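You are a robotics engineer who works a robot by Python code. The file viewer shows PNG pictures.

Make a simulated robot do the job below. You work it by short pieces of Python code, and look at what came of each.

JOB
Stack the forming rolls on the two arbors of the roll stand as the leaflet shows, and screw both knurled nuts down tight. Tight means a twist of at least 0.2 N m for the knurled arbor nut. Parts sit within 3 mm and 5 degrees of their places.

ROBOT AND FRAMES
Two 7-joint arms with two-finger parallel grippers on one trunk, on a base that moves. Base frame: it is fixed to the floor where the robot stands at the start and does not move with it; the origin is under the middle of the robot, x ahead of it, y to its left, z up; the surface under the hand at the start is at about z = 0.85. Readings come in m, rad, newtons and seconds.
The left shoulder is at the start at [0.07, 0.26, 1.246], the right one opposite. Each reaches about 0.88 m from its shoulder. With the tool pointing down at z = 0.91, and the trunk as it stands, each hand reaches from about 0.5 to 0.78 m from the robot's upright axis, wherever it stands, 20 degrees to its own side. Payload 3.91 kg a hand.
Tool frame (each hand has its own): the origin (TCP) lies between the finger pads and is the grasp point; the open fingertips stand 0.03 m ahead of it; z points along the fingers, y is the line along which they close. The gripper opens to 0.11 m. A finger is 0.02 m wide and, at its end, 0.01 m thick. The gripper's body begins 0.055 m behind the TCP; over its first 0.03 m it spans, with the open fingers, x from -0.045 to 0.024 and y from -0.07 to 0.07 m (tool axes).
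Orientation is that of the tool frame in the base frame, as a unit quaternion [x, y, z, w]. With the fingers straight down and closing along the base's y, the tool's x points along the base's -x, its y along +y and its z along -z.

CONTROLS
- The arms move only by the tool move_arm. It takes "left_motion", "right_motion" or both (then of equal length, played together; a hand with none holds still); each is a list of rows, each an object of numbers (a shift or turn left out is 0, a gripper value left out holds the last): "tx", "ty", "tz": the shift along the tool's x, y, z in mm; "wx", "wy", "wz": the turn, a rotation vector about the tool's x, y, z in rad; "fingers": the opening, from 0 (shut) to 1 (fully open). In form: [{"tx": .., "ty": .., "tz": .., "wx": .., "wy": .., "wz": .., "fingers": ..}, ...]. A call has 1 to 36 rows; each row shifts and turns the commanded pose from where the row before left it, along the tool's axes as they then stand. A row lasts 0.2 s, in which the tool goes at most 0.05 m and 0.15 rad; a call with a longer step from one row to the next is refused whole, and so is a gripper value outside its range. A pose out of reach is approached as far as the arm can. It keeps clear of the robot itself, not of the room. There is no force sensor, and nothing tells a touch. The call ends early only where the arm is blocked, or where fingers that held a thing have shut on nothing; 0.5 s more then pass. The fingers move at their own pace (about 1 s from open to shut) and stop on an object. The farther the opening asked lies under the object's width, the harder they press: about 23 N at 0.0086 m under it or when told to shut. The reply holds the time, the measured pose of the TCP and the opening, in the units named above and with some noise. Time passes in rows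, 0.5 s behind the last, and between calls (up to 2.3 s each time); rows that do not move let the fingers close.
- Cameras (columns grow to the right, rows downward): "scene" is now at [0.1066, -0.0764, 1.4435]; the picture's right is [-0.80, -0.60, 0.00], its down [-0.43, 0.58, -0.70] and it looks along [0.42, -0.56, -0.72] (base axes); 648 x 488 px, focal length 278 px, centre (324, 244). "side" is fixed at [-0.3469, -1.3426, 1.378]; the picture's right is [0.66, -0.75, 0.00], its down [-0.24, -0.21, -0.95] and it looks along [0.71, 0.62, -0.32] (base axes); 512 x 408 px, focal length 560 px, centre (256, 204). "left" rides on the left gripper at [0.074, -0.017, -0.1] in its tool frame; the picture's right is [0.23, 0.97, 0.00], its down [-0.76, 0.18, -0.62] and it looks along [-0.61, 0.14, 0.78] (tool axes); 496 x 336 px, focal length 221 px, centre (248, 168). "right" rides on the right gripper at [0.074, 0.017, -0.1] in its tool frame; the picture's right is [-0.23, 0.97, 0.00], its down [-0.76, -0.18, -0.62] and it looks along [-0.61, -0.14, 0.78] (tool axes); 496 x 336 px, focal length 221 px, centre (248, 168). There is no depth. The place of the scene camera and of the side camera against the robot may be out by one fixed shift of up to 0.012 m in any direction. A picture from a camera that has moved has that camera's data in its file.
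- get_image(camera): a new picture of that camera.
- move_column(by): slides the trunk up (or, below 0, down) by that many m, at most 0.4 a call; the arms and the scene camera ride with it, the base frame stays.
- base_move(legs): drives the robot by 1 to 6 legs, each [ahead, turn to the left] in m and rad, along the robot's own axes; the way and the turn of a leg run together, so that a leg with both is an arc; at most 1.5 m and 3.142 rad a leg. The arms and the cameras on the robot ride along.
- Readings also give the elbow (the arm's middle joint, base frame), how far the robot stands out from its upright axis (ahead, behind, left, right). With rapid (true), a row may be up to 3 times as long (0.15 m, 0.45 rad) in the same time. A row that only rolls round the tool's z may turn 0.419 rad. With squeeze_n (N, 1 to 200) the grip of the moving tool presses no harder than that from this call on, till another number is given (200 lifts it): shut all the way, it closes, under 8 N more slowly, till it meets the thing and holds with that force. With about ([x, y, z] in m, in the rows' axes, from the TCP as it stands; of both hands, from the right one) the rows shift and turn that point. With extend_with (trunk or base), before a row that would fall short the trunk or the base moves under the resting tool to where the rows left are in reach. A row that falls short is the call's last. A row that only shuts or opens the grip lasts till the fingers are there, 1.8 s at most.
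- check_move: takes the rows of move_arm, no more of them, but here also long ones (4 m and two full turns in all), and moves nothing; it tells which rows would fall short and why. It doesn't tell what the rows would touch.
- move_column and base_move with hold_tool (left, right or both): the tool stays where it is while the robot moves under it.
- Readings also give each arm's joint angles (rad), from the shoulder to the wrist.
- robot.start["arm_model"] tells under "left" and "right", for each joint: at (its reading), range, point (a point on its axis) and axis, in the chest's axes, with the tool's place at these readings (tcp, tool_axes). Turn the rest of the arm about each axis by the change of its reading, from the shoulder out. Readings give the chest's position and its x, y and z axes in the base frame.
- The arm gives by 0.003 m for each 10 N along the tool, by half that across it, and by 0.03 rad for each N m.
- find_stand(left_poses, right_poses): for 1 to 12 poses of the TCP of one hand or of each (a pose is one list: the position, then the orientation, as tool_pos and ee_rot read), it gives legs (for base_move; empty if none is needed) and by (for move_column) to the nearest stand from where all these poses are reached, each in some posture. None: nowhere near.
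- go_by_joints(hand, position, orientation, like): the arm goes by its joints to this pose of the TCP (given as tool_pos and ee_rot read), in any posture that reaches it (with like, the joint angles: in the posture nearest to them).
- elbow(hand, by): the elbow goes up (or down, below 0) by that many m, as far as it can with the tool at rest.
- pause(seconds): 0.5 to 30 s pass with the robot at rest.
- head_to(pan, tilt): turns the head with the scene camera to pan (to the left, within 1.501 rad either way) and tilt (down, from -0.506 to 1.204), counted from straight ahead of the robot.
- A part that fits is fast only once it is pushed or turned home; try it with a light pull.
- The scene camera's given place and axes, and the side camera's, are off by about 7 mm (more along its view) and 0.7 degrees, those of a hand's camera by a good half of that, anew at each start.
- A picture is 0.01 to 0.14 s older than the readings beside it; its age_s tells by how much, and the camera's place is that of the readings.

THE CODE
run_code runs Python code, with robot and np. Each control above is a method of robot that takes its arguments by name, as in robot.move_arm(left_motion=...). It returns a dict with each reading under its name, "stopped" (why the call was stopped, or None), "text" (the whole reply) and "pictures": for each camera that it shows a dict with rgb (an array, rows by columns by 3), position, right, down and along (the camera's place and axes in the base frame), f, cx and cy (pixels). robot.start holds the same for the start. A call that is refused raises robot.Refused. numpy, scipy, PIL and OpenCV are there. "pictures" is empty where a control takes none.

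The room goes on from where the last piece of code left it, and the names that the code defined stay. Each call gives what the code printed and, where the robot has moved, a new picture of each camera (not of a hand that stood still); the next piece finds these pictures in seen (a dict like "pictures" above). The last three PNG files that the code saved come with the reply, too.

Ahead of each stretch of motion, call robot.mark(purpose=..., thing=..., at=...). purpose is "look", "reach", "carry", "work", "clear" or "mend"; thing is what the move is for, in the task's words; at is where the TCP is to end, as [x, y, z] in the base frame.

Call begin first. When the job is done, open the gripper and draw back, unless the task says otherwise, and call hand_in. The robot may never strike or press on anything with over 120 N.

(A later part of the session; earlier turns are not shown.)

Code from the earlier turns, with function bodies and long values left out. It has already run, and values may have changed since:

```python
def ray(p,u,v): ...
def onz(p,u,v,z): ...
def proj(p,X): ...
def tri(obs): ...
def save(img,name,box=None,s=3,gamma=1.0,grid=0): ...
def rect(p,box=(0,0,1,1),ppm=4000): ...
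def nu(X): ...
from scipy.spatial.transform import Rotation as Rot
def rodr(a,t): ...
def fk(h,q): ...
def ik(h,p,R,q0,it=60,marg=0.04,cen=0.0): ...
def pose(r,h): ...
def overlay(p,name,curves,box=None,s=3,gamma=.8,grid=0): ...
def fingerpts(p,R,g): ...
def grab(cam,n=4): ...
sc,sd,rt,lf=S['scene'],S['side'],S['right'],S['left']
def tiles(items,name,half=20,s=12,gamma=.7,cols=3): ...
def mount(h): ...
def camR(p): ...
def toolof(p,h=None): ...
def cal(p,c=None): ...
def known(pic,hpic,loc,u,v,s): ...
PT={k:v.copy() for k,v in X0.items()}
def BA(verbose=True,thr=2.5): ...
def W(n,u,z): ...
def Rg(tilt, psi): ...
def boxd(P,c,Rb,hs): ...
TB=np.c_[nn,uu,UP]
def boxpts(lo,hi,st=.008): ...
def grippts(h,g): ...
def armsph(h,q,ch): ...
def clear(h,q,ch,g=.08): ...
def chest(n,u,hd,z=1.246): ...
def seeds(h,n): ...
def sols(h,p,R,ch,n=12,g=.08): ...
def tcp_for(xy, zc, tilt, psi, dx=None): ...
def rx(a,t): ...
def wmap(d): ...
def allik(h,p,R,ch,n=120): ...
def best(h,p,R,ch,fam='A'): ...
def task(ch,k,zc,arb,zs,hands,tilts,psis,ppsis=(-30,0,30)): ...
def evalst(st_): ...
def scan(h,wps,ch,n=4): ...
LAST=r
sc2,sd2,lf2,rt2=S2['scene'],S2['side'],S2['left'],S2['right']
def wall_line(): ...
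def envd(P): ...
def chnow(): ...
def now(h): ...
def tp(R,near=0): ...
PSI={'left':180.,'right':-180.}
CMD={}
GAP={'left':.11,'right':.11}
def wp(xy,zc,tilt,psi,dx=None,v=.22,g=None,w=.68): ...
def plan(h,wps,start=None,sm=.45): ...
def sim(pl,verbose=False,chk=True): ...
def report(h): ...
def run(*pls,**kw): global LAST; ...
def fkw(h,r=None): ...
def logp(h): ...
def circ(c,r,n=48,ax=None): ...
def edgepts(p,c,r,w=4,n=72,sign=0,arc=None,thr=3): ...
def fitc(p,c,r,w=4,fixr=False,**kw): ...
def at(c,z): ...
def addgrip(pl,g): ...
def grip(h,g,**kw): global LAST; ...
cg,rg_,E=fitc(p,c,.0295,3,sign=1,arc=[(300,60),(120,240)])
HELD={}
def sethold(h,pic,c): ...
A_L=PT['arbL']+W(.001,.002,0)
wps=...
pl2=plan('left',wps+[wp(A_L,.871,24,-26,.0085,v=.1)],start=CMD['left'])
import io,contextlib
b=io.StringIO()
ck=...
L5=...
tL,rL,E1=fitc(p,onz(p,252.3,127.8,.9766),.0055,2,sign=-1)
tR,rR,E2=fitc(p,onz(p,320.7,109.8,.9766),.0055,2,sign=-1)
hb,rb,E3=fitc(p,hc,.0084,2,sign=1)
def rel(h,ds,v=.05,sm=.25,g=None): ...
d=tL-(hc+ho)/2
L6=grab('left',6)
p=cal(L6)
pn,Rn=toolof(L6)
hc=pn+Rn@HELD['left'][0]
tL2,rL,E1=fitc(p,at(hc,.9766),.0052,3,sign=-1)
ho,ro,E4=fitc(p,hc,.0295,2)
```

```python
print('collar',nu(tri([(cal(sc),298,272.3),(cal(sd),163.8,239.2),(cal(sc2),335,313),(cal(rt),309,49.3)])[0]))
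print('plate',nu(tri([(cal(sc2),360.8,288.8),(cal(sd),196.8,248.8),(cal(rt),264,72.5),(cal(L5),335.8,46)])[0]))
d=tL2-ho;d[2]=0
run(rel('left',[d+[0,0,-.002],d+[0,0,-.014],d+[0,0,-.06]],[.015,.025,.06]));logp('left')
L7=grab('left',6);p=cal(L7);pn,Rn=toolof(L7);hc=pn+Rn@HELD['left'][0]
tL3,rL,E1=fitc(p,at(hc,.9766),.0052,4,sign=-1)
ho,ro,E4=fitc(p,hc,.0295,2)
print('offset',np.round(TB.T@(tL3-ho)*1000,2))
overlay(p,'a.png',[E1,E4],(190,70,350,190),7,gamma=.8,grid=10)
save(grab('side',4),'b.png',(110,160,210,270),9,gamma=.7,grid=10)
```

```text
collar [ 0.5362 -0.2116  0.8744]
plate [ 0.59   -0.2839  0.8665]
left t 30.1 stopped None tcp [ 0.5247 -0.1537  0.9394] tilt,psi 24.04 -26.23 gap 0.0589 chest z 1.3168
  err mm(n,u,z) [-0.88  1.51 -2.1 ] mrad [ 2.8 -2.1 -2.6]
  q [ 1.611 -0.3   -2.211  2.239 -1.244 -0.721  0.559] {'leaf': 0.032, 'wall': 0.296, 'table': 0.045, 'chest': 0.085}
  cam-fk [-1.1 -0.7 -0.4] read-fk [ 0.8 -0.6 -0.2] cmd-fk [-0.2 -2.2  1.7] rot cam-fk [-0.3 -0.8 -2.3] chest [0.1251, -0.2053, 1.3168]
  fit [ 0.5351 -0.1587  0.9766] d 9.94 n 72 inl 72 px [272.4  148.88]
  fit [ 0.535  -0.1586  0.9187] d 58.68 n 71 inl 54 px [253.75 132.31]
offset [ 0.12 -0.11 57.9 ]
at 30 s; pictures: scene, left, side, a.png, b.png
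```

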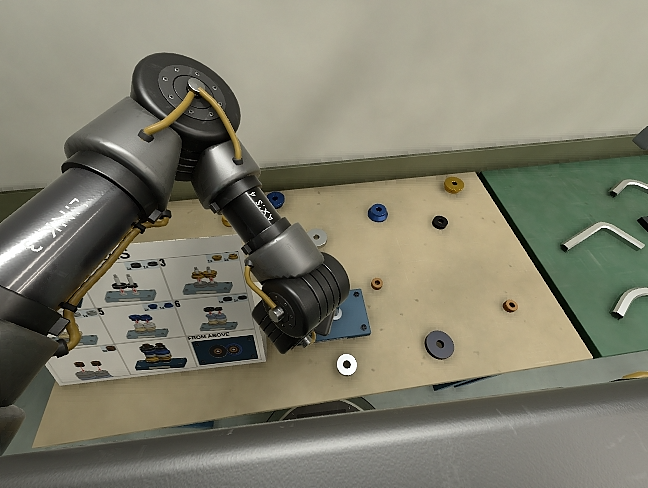

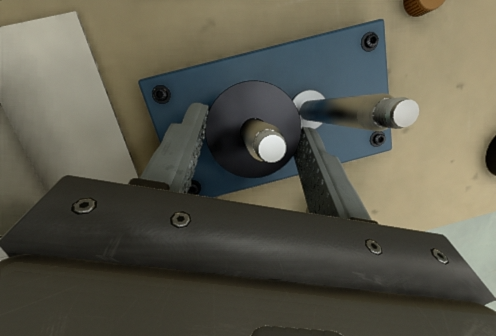

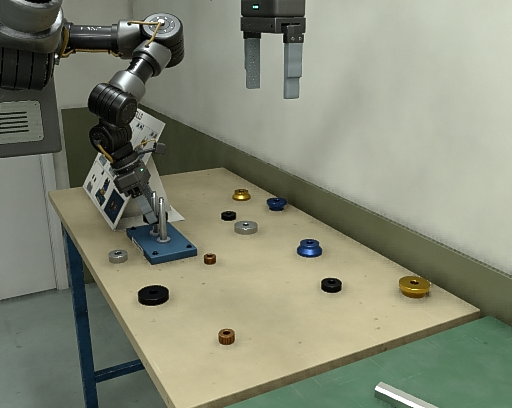

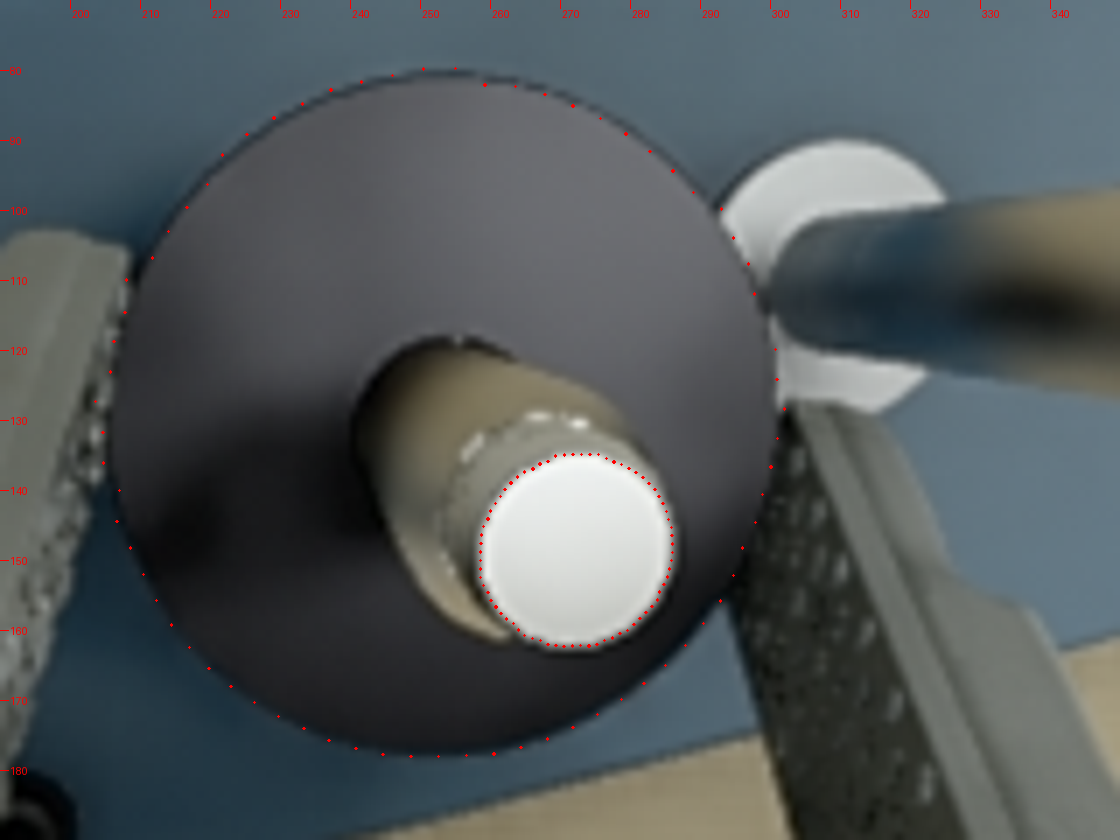

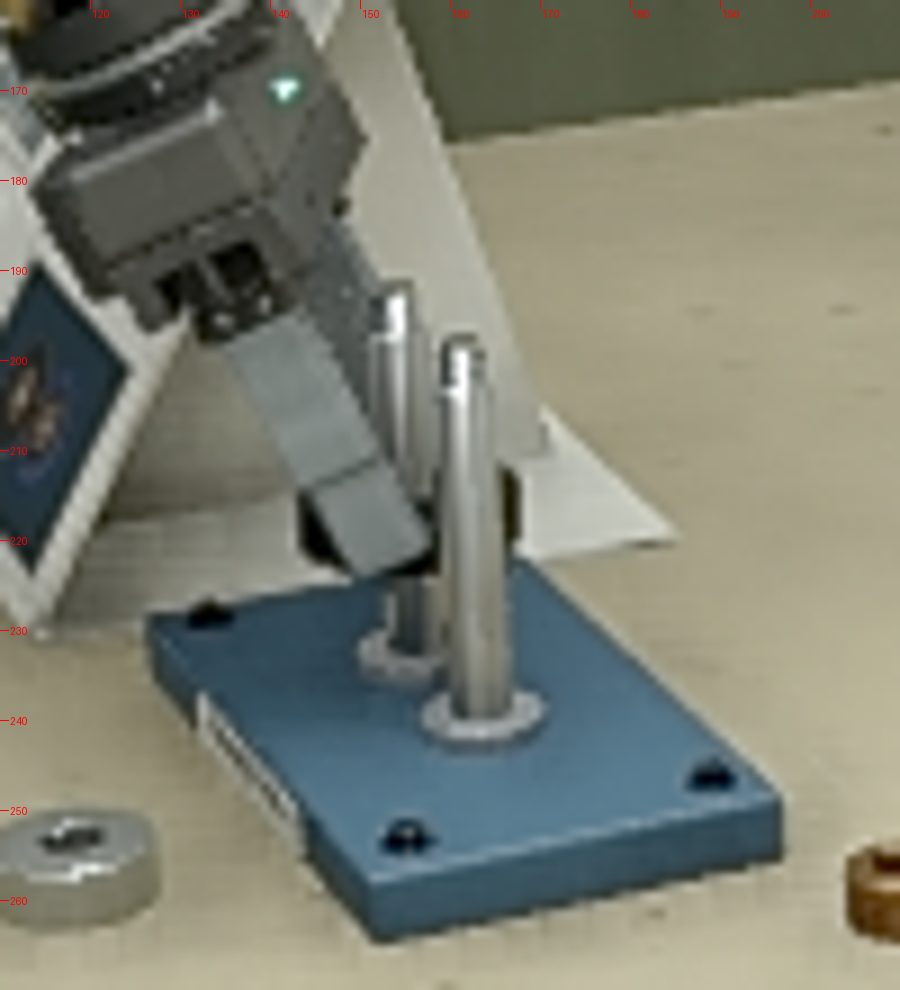

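```python
run(rel('left',[[0,0,-.026],[0,0,-.0322]],[.05,.02]));logp('left')
L8=grab('left',6);p=cal(L8);pn,Rn=toolof(L8);hc=pn+Rn@HELD['left'][0]
tL4,rL,E1=fitc(p,at(hc,.9766),.005,8,sign=-1)
ho,ro,E4=fitc(p,hc,.0295,2)
save(grab('side',4),'b.png',(110,160,210,270),9,gamma=.7,grid=10)
```

```text
left t 31.6 stopped None tcp [ 0.5252 -0.1533  0.9098] tilt,psi 24.3 -26.14 gap 0.0589 chest z 1.3164
  err mm(n,u,z) [-0.33  1.89  0.5 ] mrad [-0.4 -5.6 -1.5]
  q [ 1.489 -0.257 -2.218  2.166 -1.283 -0.792  0.478] {'leaf': 0.023, 'wall': 0.293, 'table': 0.014, 'chest': 0.091}
  cam-fk [-0.8 -0.1 -0.2] read-fk [-1.  -0.1  0.4] cmd-fk [-0.5 -2.  -0.7] rot cam-fk [-0.5  0.9  0.2] chest [0.1249, -0.2053, 1.3164]
  fit [ 0.536  -0.1585  0.9766] d 9.76 n 72 inl 72 px [298.85 168.67]
  fit [ 0.5354 -0.1583  0.8892] d 58.49 n 69 inl 54 px [253.97 132.57]
at 32 s; pictures: scene, left, side, b.png
```

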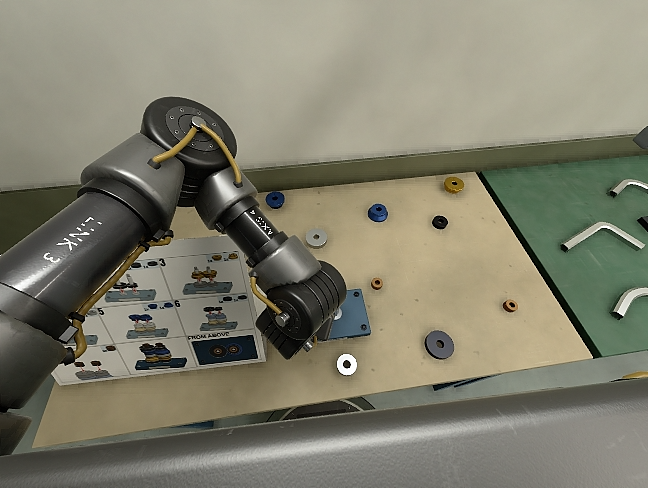

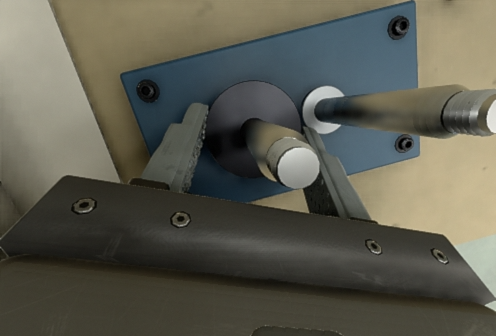

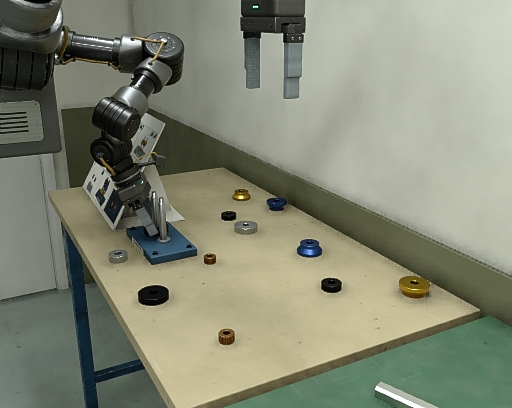

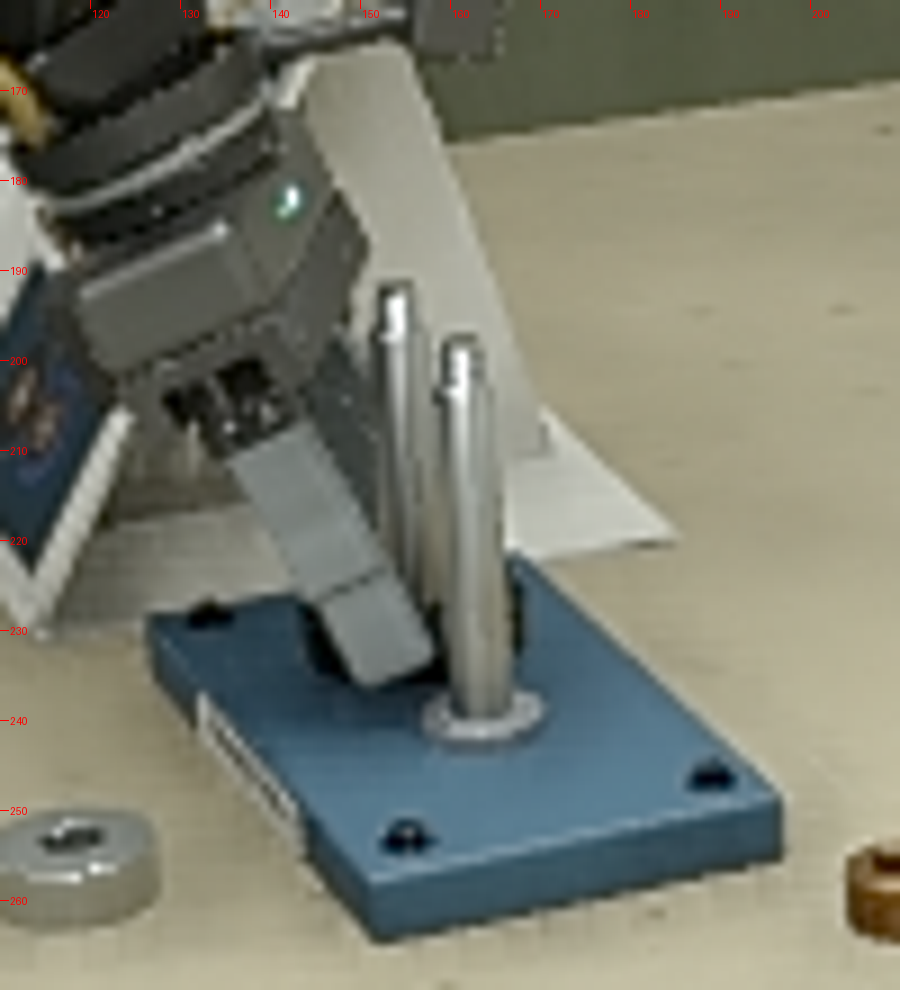

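```python
def opened(pl,g):
    pl['rows'].insert(0,dict(fingers=g/.11));pl['poses'].insert(0,(*CMD[pl['h']],g));return pl
GA=W(.8649,.0438,.873)
GAP['left']=.072
pl=opened(plan('left',[wp(W(.528,-.158,0),.92,24,-26,.0085,v=.1),wp(W(.532,-.165,0),1.0,20,-28,.0085,v=.15),wp(W(.60,-.20,0),1.015,12,-32,.0085),wp(W(.71,-.195,0),1.01,4,-40),wp(W(.82,-.06,0),.97,0,-55),wp(GA,.915,0,-65,v=.18,g=.066),wp(GA,.895,0,-65,v=.1)],start=CMD['left']),.072)
ck=sim(pl)
if 'every row' in ck['text']:
    robot.mark(purpose='clear',thing='large black forming roll',at=list(pl['poses'][7][0]))
    a=dict(h='left',rows=pl['rows'][:1],poses=pl['poses'][:1])
    print([ (nu(x[0])) for x in pl['poses'][:9]])
```

```text
sim 22 rows {'leaf': 0.024, 'wall': 0.024, 'table': 0.013, 'chest': 0.076, 'err': -0.0} [ 1.57  0.1  -2.41  0.84 -0.88  0.52 -1.74]
every row is in reach
[array([ 0.5255, -0.1552,  0.9093]), array([ 0.5247, -0.1549,  0.9136]), array([ 0.5225, -0.1543,  0.9254]), array([ 0.5199, -0.1539,  0.9448]), array([ 0.5194, -0.1548,  0.9688]), array([ 0.521 , -0.1572,  0.9963]), array([ 0.5304, -0.1633,  1.0205]), array([ 0.5535, -0.1757,  1.0363]), array([ 0.5898, -0.1892,  1.0428])]
at 32 s; pictures: scene, side
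```

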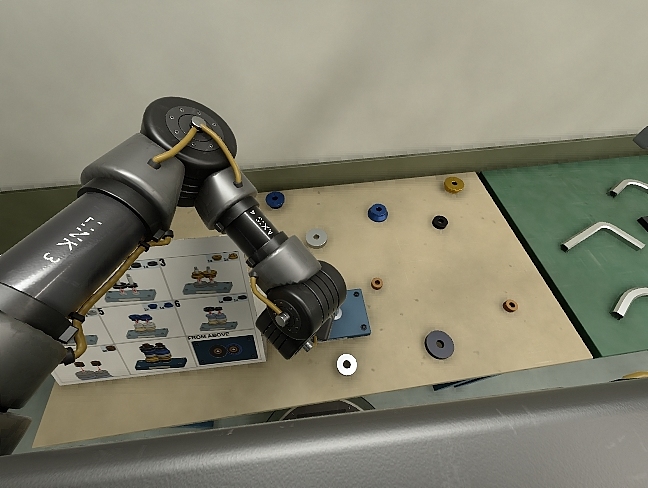

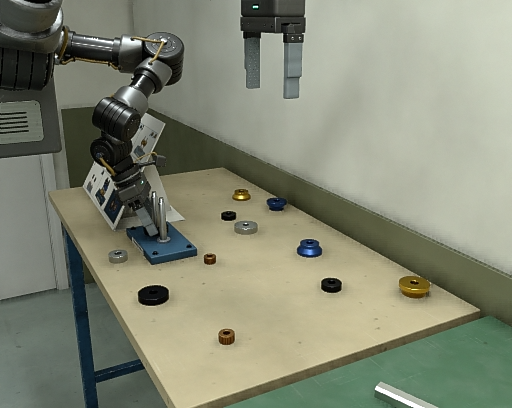

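```python
_envd=envd
ARB={'L':W(.5358,-.1587,.9766),'R':W(.536,-.2102,.9766)}
def cyld(P,c,r,z0,z1):
    a=np.linalg.norm(P[:,:2]-c[:2],axis=1)-r;b=np.maximum(P[:,2]-z1,z0-P[:,2])
    return np.hypot(np.maximum(a,0),np.maximum(b,0))+np.minimum(np.maximum(a,b),0)
def arbclear(pl):
    o=[];P=pl['poses']
    for (p0,R0,g0),(p1,R1,g1) in zip(P[:-1],P[1:]):
        m_=9
        for s in(.33,.66,1):
            G=p0*(1-s)+p1*s+grippts(pl['h'],pl.get('gap') or max(g1,.02))@(R0*(1-s)+R1*s).T
            m_=min(m_,*[cyld(G,c,.008,.87,.977).min() for c in ARB.values()])
        o.append(m_)
    print('arbor clearance',np.round(np.array(o)*1000).astype(int));return min(o)
GAP['left']=.072
pl=opened(plan('left',[wp(W(.528,-.157,0),.92,24,-26,.0085,v=.1),wp(W(.534,-.162,0),1.0,20,-28,.0085,v=.16)],start=CMD['left'],sm=.3),.072)
if arbclear(pl)>.002:
    robot.mark(purpose='clear',thing='large black forming roll',at=list(pl['poses'][-1][0]))
    run(pl)
    pl=plan('left',[wp(W(.60,-.20,0),1.01,12,-32,.0085),wp(W(.72,-.195,0),1.0,4,-40),wp(W(.82,-.06,0),.97,0,-55),wp(GA,.915,0,-70,v=.18,g=.066),wp(GA,.895,0,-70,v=.1)],start=CMD['left'])
    ck=sim(pl)
    if arbclear(pl)>.01 and 'every row' in ck['text']:
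        robot.mark(purpose='reach',thing='gold forming roll, wide side down',at=list(tcp_for(GA,.867,0,-70)[0]))
        run(pl);logp('left')
        L9=grab('left',6);p=cal(L9)
        c2,r2,E2=fitc(p,GA,.008,6,sign=1)
        overlay(p,'a.png',[E2,circ(c2,.0202),circ(at(c2,.85),.027)],(150,60,350,210),6,gamma=.6,grid=10)
```

```text
arbor clearance [ 4  6  9 11  9 10 25]
left t 34.1 stopped None tcp [ 0.5254 -0.1553  1.0312] tilt,psi 20.0 -28.16 gap 0.0728 chest z 1.3145
  err mm(n,u,z) [-0.28  2.27 -0.45] mrad [ 3.2 -1.7 -1.4]
  q [ 1.859 -0.222 -1.976  2.37  -1.216 -0.426  0.525] {'leaf': 0.054, 'wall': 0.298, 'table': 0.138, 'chest': 0.088}
sim 16 rows {'leaf': 0.055, 'wall': 0.031, 'table': 0.04, 'chest': 0.101, 'err': -0.0} [ 1.61  0.09 -2.51  0.9  -0.77  0.56 -1.72]
every row is in reach
arbor clearance [ 26  28  48  79 113 143 162 183 210 238 264 286 302 312 315]
left t 37.7 stopped None tcp [0.8656 0.0466 0.9237] tilt,psi 0.11 -70.13 gap 0.0658 chest z 1.3158
  err mm(n,u,z) [ 0.73  2.8  -1.34] mrad [-1.9 -0.5 -2.2]
  q [ 1.529  0.117 -2.255  0.771 -1.019  0.442 -1.96 ] {'leaf': 0.109, 'wall': 0.031, 'table': 0.039, 'chest': 0.219}
  cam-fk [0.1 1.2 0.6] read-fk [-0.5 -0.3 -0.3] cmd-fk [-0.6 -1.6  1.9] rot cam-fk [ 0.5 -0.1 -0.3] chest [0.1259, -0.206, 1.3158]
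  fit [0.8662 0.0419 0.873 ] d 16.09 n 72 inl 71 px [255.5  110.22]
at 38 s; pictures: scene, left, side, a.png
```

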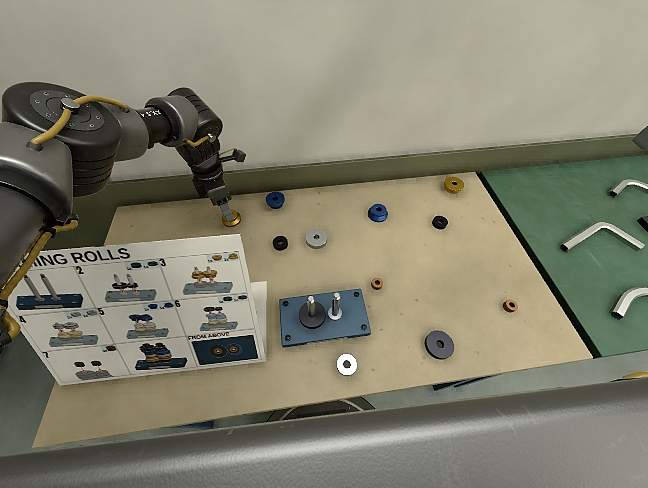

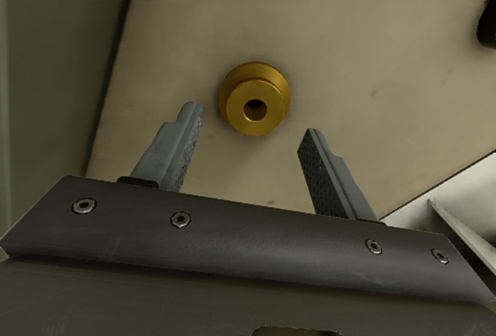

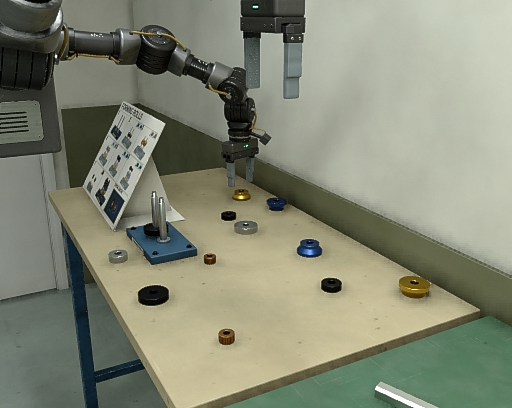

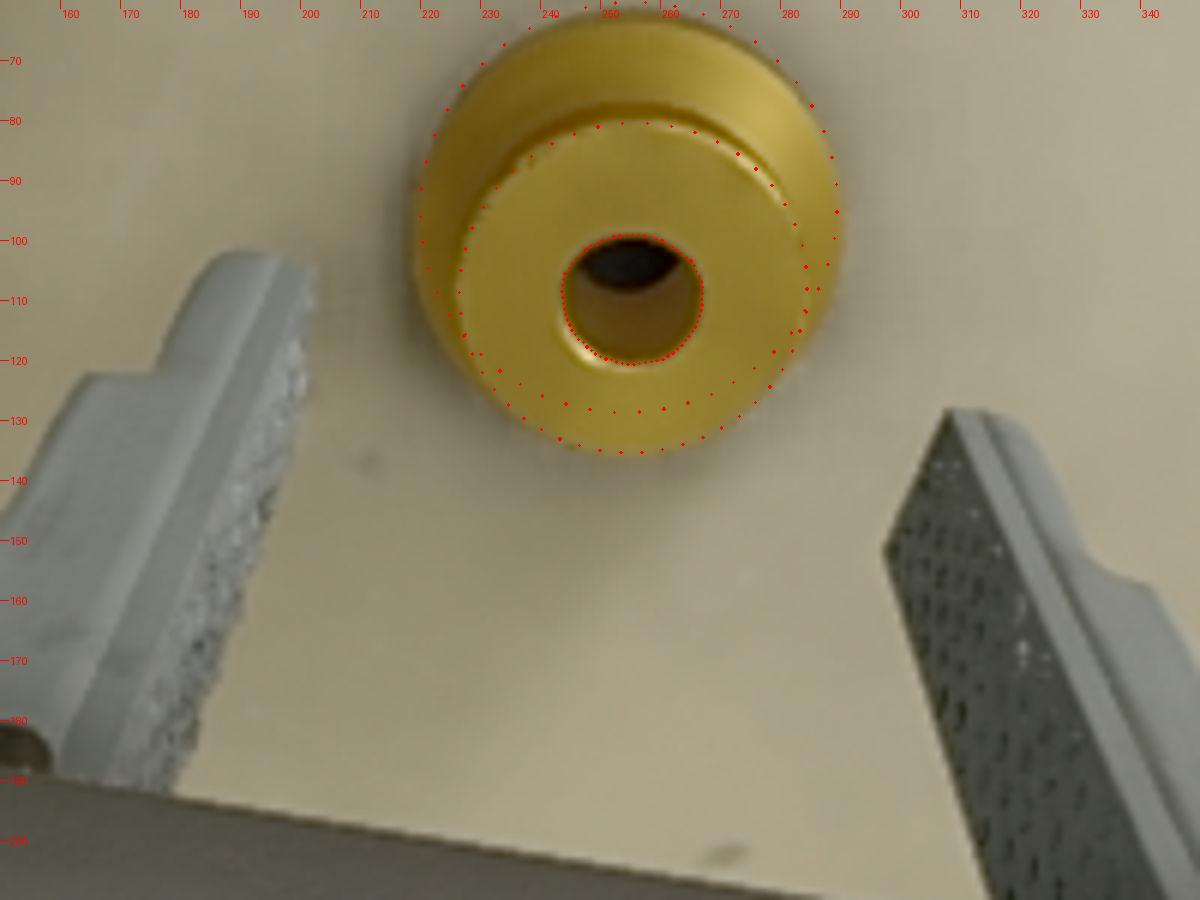

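```python
c3,r3,E3=fitc(p,c2,.0203,2,sign=-1,arc=[(200,20)])
GA=c2.copy()
pT,RT=tcp_for(PT['blkS2'],.935,24,10,.0085)
s_,qT=best('right',pT,RT,chnow());print(s_,np.round(qT,2))
q0=np.array(LAST['right_joint angles'])
for s in np.linspace(0,1,9):
    q=q0+(qT-q0)*s;C,r,pp,RR=armsph('right',q,chnow());print(nu(pp),np.round(RR[:,2],2),nu(C[8]))
```

```text
fit [0.8661 0.0417 0.873 ] d 40.80 n 34 inl 30 px [255.74 110.08]
0.6373112859906 [ 1.54  0.97 -1.93  1.71 -0.82 -0.26 -1.12]
[ 0.565  -0.6626  1.2964] [ 0. -0. -1.] [ 0.3166 -0.6891  1.5644]
[ 0.5412 -0.7286  1.2566] [ 0.13  0.01 -0.99] [ 0.2632 -0.7305  1.5185]
[ 0.529  -0.7639  1.1929] [ 0.24  0.04 -0.97] [ 0.2327 -0.7616  1.457 ]
[ 0.5374 -0.7658  1.1187] [ 0.31  0.08 -0.95] [ 0.2293 -0.7813  1.3905]
[ 0.5665 -0.7382  1.0493] [ 0.36  0.12 -0.92] [ 0.2527 -0.789   1.3299]
[ 0.6096 -0.6904  0.9962] [ 0.38  0.14 -0.91] [ 0.298  -0.7851  1.2853]
[ 0.6584 -0.6358  0.9645] [ 0.38  0.13 -0.91] [ 0.3573 -0.7704  1.2637]
[ 0.7072 -0.5885  0.9547] [ 0.38  0.06 -0.92] [ 0.4206 -0.7461  1.2685]
[ 0.7556 -0.5604  0.9667] [ 0.4  -0.08 -0.91] [ 0.478  -0.7136  1.2989]
at 38 s; pictures: none, as the robot has not moved
```

```python
robot.mark(purpose='reach',thing='small black forming roll',at=list(tcp_for(PT['blkS2'],.852,24,10,.0085)[0]))
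LAST=robot.go_by_joints(hand='right',position=[float(x) for x in pT],orientation=[float(x) for x in Rot.from_matrix(RT).as_quat()],like=[float(x) for x in qT])
CMD['right']=(pT,RT);PSI['right']=10;report('right');logp('right')
R1=grab('right',6);p=cal(R1)
c,r_,E=fitc(p,PT['blkS2'],.0203,5,sign=1)
overlay(p,'a.png',[E,np.array([PT[k] for k in ['goldV','blueA','blkS2']])],(0,0,496,240),3,gamma=.7,grid=10)
```

```text
right t 41.7 stopped None tcp [ 0.7549 -0.5604  0.9664] tilt,psi 23.94 10.05 gap 0.11 chest z 1.3159
  err mm(n,u,z) [-0.7  -0.5  -0.08] mrad [0.7 1.2 1.2]
  q [ 1.506  0.974 -1.866  1.698 -0.85  -0.272 -1.138] {'leaf': 0.454, 'wall': 0.16, 'table': 0.069, 'chest': 0.298}
  cam-fk [-1.2  0.3  1. ] read-fk [-0.4  0.3  1. ] cmd-fk [-0.5  0.8  1.1] rot cam-fk [ 3.1  0.6 -1.1] chest [0.126, -0.2061, 1.3159]
  fit [ 0.7665 -0.5573  0.863 ] d 40.97 n 72 inl 72 px [247.78 127.53]
at 42 s; pictures: scene, right, side, a.png
```

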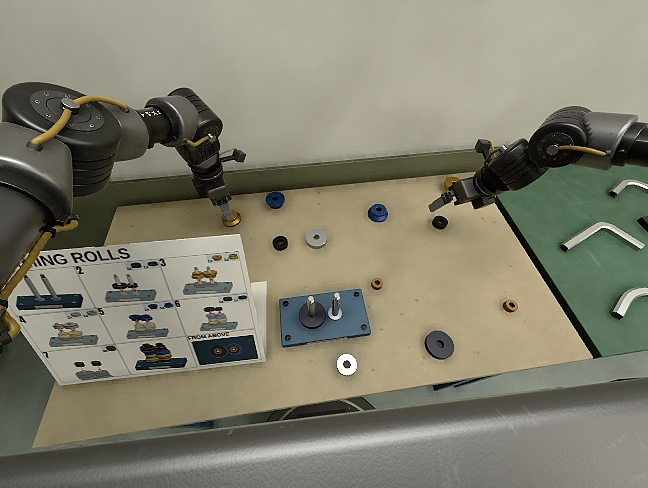

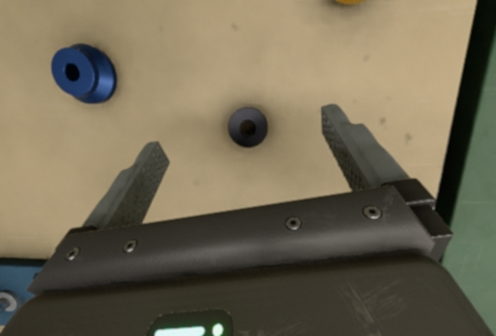

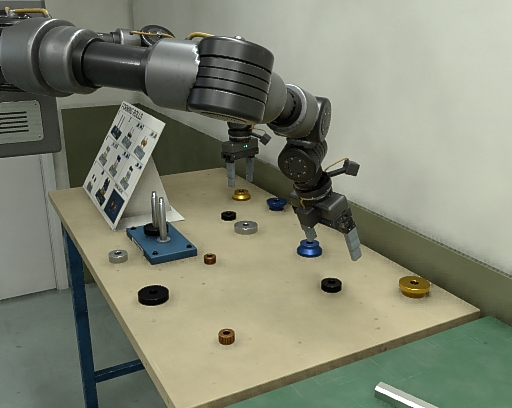

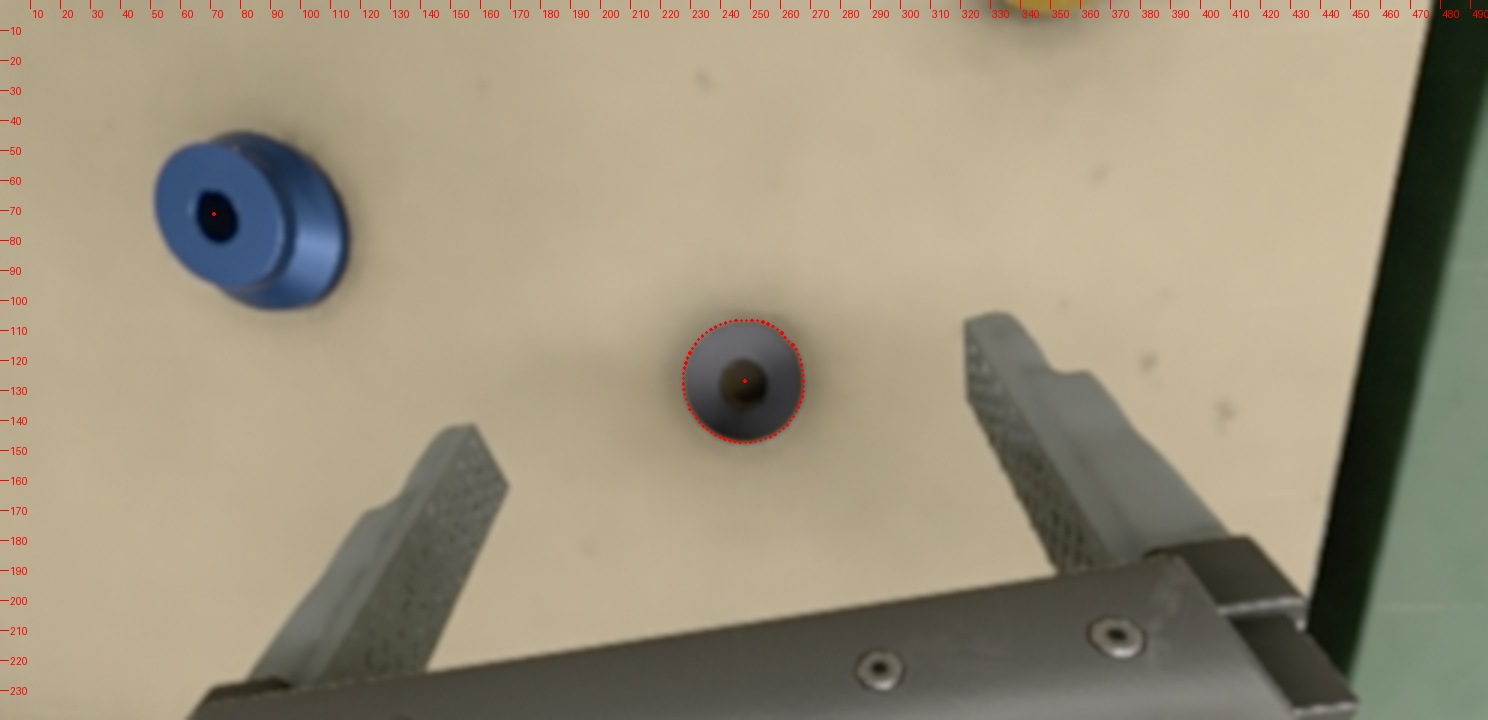

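```python
def corr(h,wps,pic):
    off=CMD[h][0]-toolof(pic)[0]
    return [dict(w,p=w['p']+off) for w in wps]
pl=plan('right',corr('right',[wp(c,.872,24,10,.0085,v=.15,g=.062),wp(c,.852,24,10,.0085,v=.07)],R1),start=CMD['right'],sm=.3)
run(pl)
R2=grab('right',3);p=cal(R2);c,r_,E=fitc(p,c,.0205,3,sign=1,arc=[(120,240),(300,60)])
e=TB.T@(tcp_for(c,.852,24,10,.0085)[0]-toolof(R2)[0]);print(e)
if np.abs(e).max()<.003:
    grip('right',0);logp('right')
    R3=grab('right',6);p=cal(R3);cg,r_,E=fitc(p,c,.0205,3,sign=1,arc=[(130,250),(310,70)]);sethold('right',R3,cg)
overlay(p,'a.png',[E],(170,70,330,190),6,gamma=.6,grid=10)
```

```text
right t 43.3 stopped None tcp [ 0.7549 -0.5596  0.8821] tilt,psi 23.92 10.23 gap 0.0623 chest z 1.3158
  err mm(n,u,z) [-0.85 -0.79 -1.5 ] mrad [-2.   1.   3.2]
  q [ 1.326  0.909 -1.885  1.557 -0.663 -0.298 -1.241] {'leaf': 0.456, 'wall': 0.159, 'table': -0.013, 'chest': 0.289}
  fit [ 0.7672 -0.558   0.863 ] d 40.76 n 50 inl 47 px [237.93 138.24]
[ 0.00087583 -0.00043957  0.00142166]
right t 44.5 stopped None tcp [ 0.7551 -0.5599  0.8823] tilt,psi 23.91 10.23 gap 0.0408 chest z 1.3158
  err mm(n,u,z) [-0.65 -1.12 -1.3 ] mrad [-2.   1.3  3.2]
  q [ 1.326  0.909 -1.885  1.555 -0.663 -0.297 -1.243] {'leaf': 0.457, 'wall': 0.159, 'table': -0.013, 'chest': 0.289}
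  cam-fk [-1.3 -1.1 -0.3] read-fk [-0.7 -1.   0.7] cmd-fk [-0.7  0.   1. ] rot cam-fk [ 0.2 -0.6 -1.2] chest [0.1259, -0.206, 1.3158]
  fit [ 0.7673 -0.5581  0.863 ] d 40.84 n 49 inl 44 px [237.49 138.43]
held [ 3.4   0.25 22.6 ] [ 0.405  0.002 -0.914]
at 45 s; pictures: scene, right, side, a.png
```

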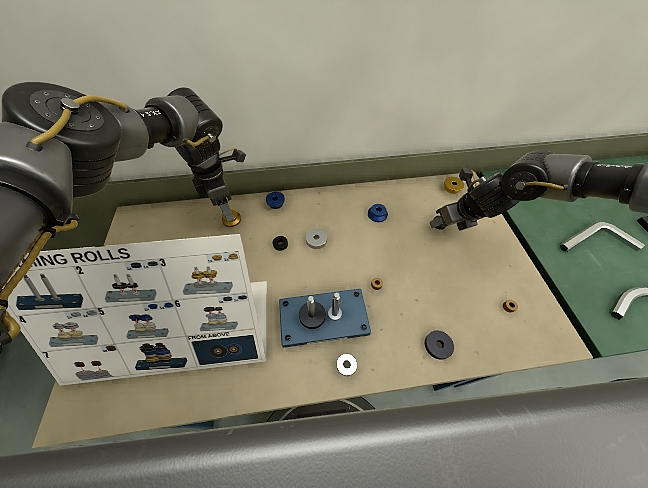

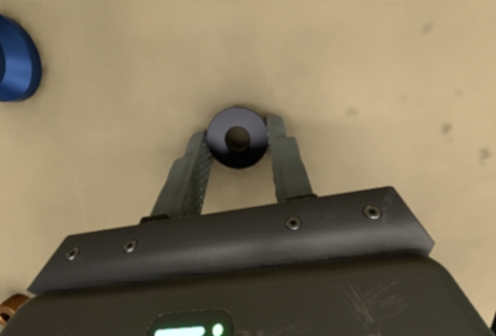

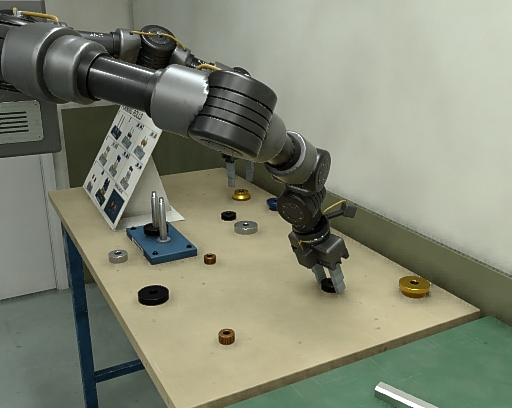

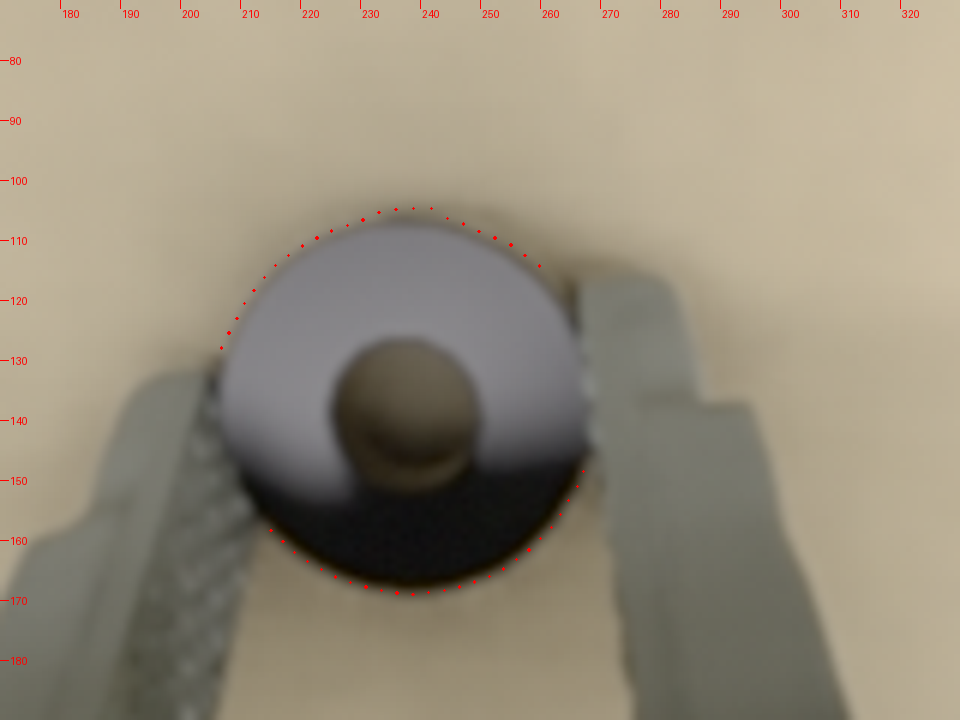

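```python
def wph(h,xy,ztop,tilt,psi,v=.22,w=.68):
    return dict(p=at(xy,ztop)-Rg(tilt,psi)@HELD[h][0],t=tilt,s=psi,v=v,g=None,w=w)
h='right'
wps=corr(h,[wph(h,cg,.91,24,10,.14),wph(h,W(.70,-.45,0),1.0,24,35),wph(h,W(.56,-.26,0),1.02,24,82),wph(h,ARB['R'],1.002,24,90,.12)],R3)
pl2=plan(h,wps+corr(h,[wph(h,ARB['R'],.888,24,90,.12)],R3),start=CMD[h]);pl2['gap']=.041
ck=sim(pl2)
if arbclear(pl2)>.001 and 'every row' in ck['text']:
    robot.mark(purpose='carry',thing='small black forming roll',at=list(pl2['poses'][-1][0]))
    run(plan(h,wps,start=CMD[h]));logp(h)
    R4=grab(h,6);p=cal(R4);pn,Rn=toolof(R4);hc=pn+Rn@HELD[h][0]
    tR,_,E1=fitc(p,ARB['R'],.0052,4,sign=-1)
    tL,_,E2=fitc(p,ARB['L'],.0052,4,sign=-1)
    ho,ro,E4=fitc(p,hc,.0204,2,arc=[(30,150),(210,330)])
    print('offset',np.round(TB.T@(tR-ho)*1000,2),np.round(TB.T@(tR-hc)*1000,2))
    overlay(p,'a.png',[E1,E2,E4],(160,30,330,190),6,gamma=.8,grid=10)
```

```text
sim 21 rows {'leaf': 0.112, 'wall': 0.161, 'table': -0.007, 'chest': 0.164, 'err': -0.0} [ 1.29  0.44 -1.89  2.14 -0.87 -0.44 -1.69]
every row is in reach
arbor clearance [321 314 295 271 249 225 190 152 117  84  58  41  28  16  11  12  12  12   4   4]
right t 48.1 stopped None tcp [ 0.5366 -0.2234  1.022 ] tilt,psi 24.02 90.13 gap 0.0408 chest z 1.3153
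  err mm(n,u,z) [ 0.16 -1.98 -0.51] mrad [0.3 0.6 2.5]
  q [ 1.574  0.424 -1.806  2.351 -0.984 -0.271 -1.361] {'leaf': 0.129, 'wall': 0.311, 'table': 0.125, 'chest': 0.165}
  cam-fk [-0.8 -2.3  0.2] read-fk [-0.6 -1.   0.1] cmd-fk [-0.9 -0.3  0.7] rot cam-fk [-0.9  2.4 -0.3] chest [0.1263, -0.2058, 1.3153]
  fit [ 0.5352 -0.2119  0.9766] d 10.71 n 72 inl 72 px [240.52 135.16]
  fit [ 0.5353 -0.1603  0.9766] d 10.68 n 72 inl 68 px [225.1  63.2]
  fit [ 0.5364 -0.2116  1.0028] d 40.25 n 50 inl 43 px [237.11 139.33]
offset [ -1.15  -0.27 -26.19] [ -1.52  -0.8  -26.19]
at 48 s; pictures: scene, right, side, a.png
```

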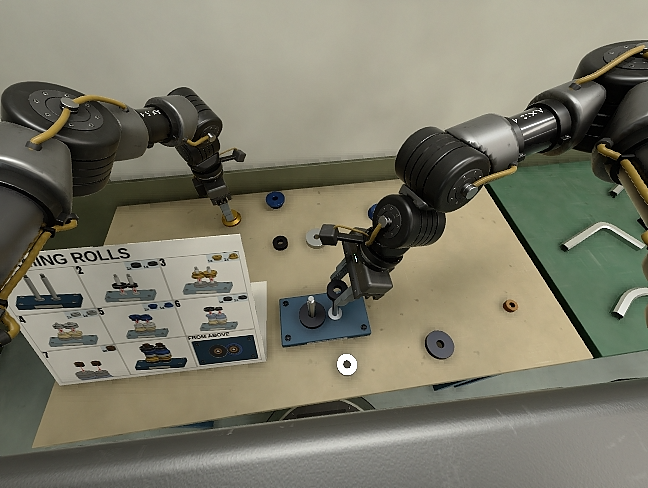

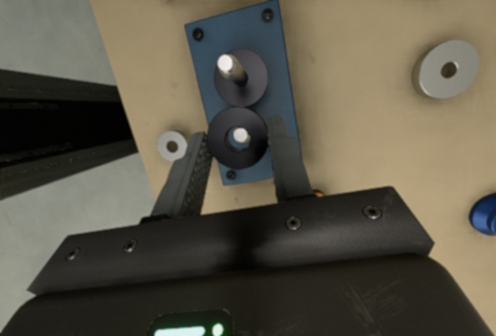

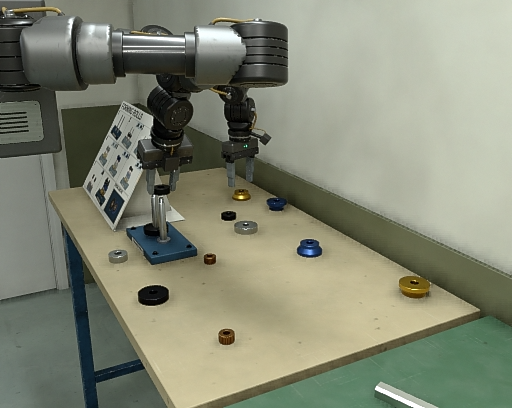

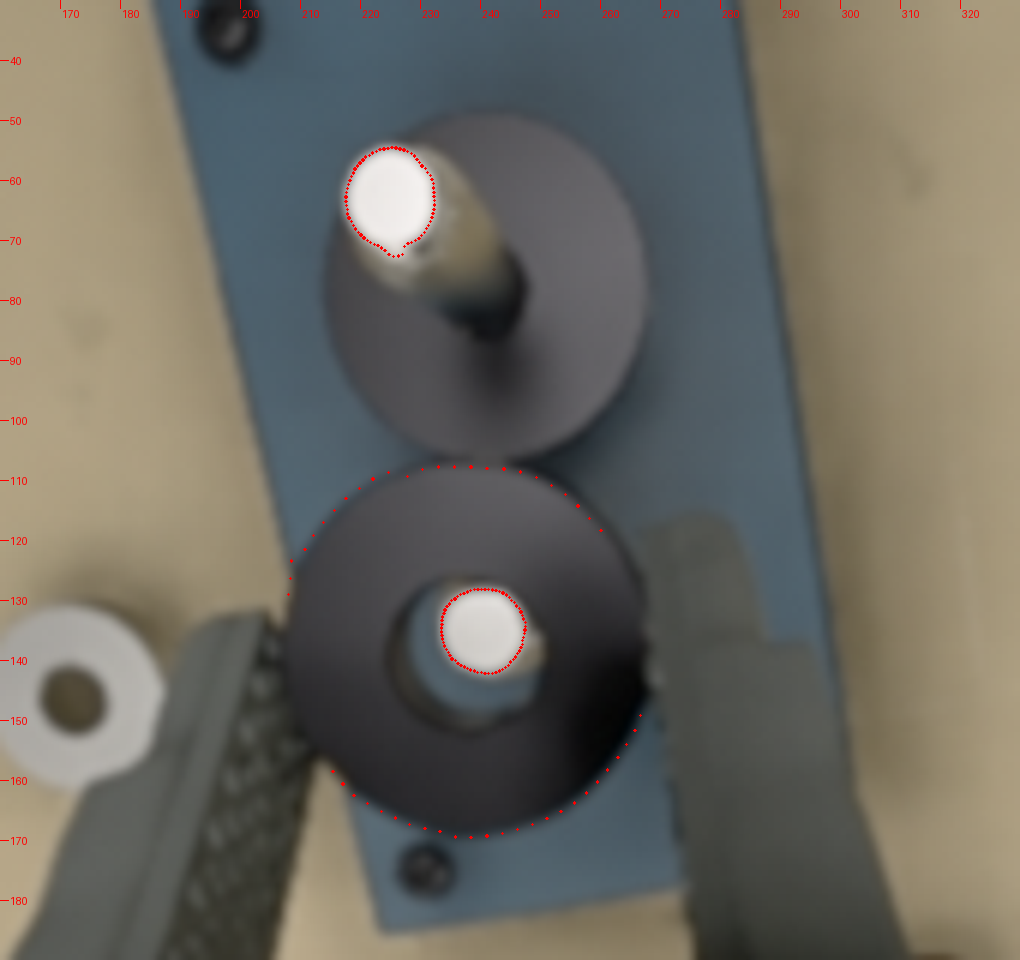

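```python
sethold(h,R4,ho)
d=tR-ho;d[2]=0
run(rel(h,[d+[0,0,-.006],d+[0,0,-.0228]],.05))
R5=grab(h,6);p=cal(R5);pn,Rn=toolof(R5);hc=pn+Rn@HELD[h][0]
t2,_,E1=fitc(p,at(hc,.9766),.0052,3,sign=-1)
d=t2-hc;print('offset',np.round(TB.T@d*1000,2));d[2]=0
overlay(p,'a.png',[E1,circ(hc,.0083)],(190,90,290,190),6,gamma=.7,grid=10)
if np.linalg.norm(d)<.0015:
    dz=.8885-hc[2]
    run(rel(h,[d+[0,0,-.002],d+[0,0,-.014],d+[0,0,dz+.006],d+[0,0,dz]],[.015,.03,.08,.025]));logp(h)
    R6=grab(h,6);p=cal(R6);pn,Rn=toolof(R6);hc=pn+Rn@HELD[h][0];print(nu(hc))
    overlay(p,'b.png',[circ(hc,.0204)],(130,0,330,200),5,gamma=.7,grid=10)
    save(grab('side',4),'c.png',(110,160,210,270),9,gamma=.7,grid=10)
```

```text
held [ 2.92 -0.12 22.38] [ 0.407 -0.001 -0.913]
right t 49.3 stopped None tcp [ 0.5364 -0.2224  0.9998] tilt,psi 24.13 90.06 gap 0.0408 chest z 1.3149
  err mm(n,u,z) [ 1.11 -0.8   0.03] mrad [ 2.2 -0.2  0.9]
  q [ 1.529  0.422 -1.845  2.323 -0.956 -0.318 -1.412] {'leaf': 0.122, 'wall': 0.312, 'table': 0.103, 'chest': 0.164}
  fit [ 0.5365 -0.2107  0.9766] d 10.85 n 72 inl 72 px [238.35 138.49]
offset [ 0.27 -0.04 -3.95]
right t 51.5 stopped None tcp [ 0.5349 -0.2225  0.9083] tilt,psi 24.3 89.88 gap 0.0408 chest z 1.3146
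  err mm(n,u,z) [-0.61 -0.81  0.57] mrad [ 5.3 -1.7 -2.9]
  q [ 1.307  0.438 -1.918  2.149 -0.838 -0.44  -1.695] {'leaf': 0.113, 'wall': 0.329, 'table': 0.012, 'chest': 0.177}
  cam-fk [-0.3 -0.7 -1. ] read-fk [ 0.7  0.3 -0.1] cmd-fk [ 0.3  0.1 -1.6] rot cam-fk [-0.6 -1.5 -5.7] chest [0.1266, -0.2049, 1.3146]
[ 0.5349 -0.2106  0.8891]
at 52 s; pictures: scene, right, side, a.png, b.png, c.png
```

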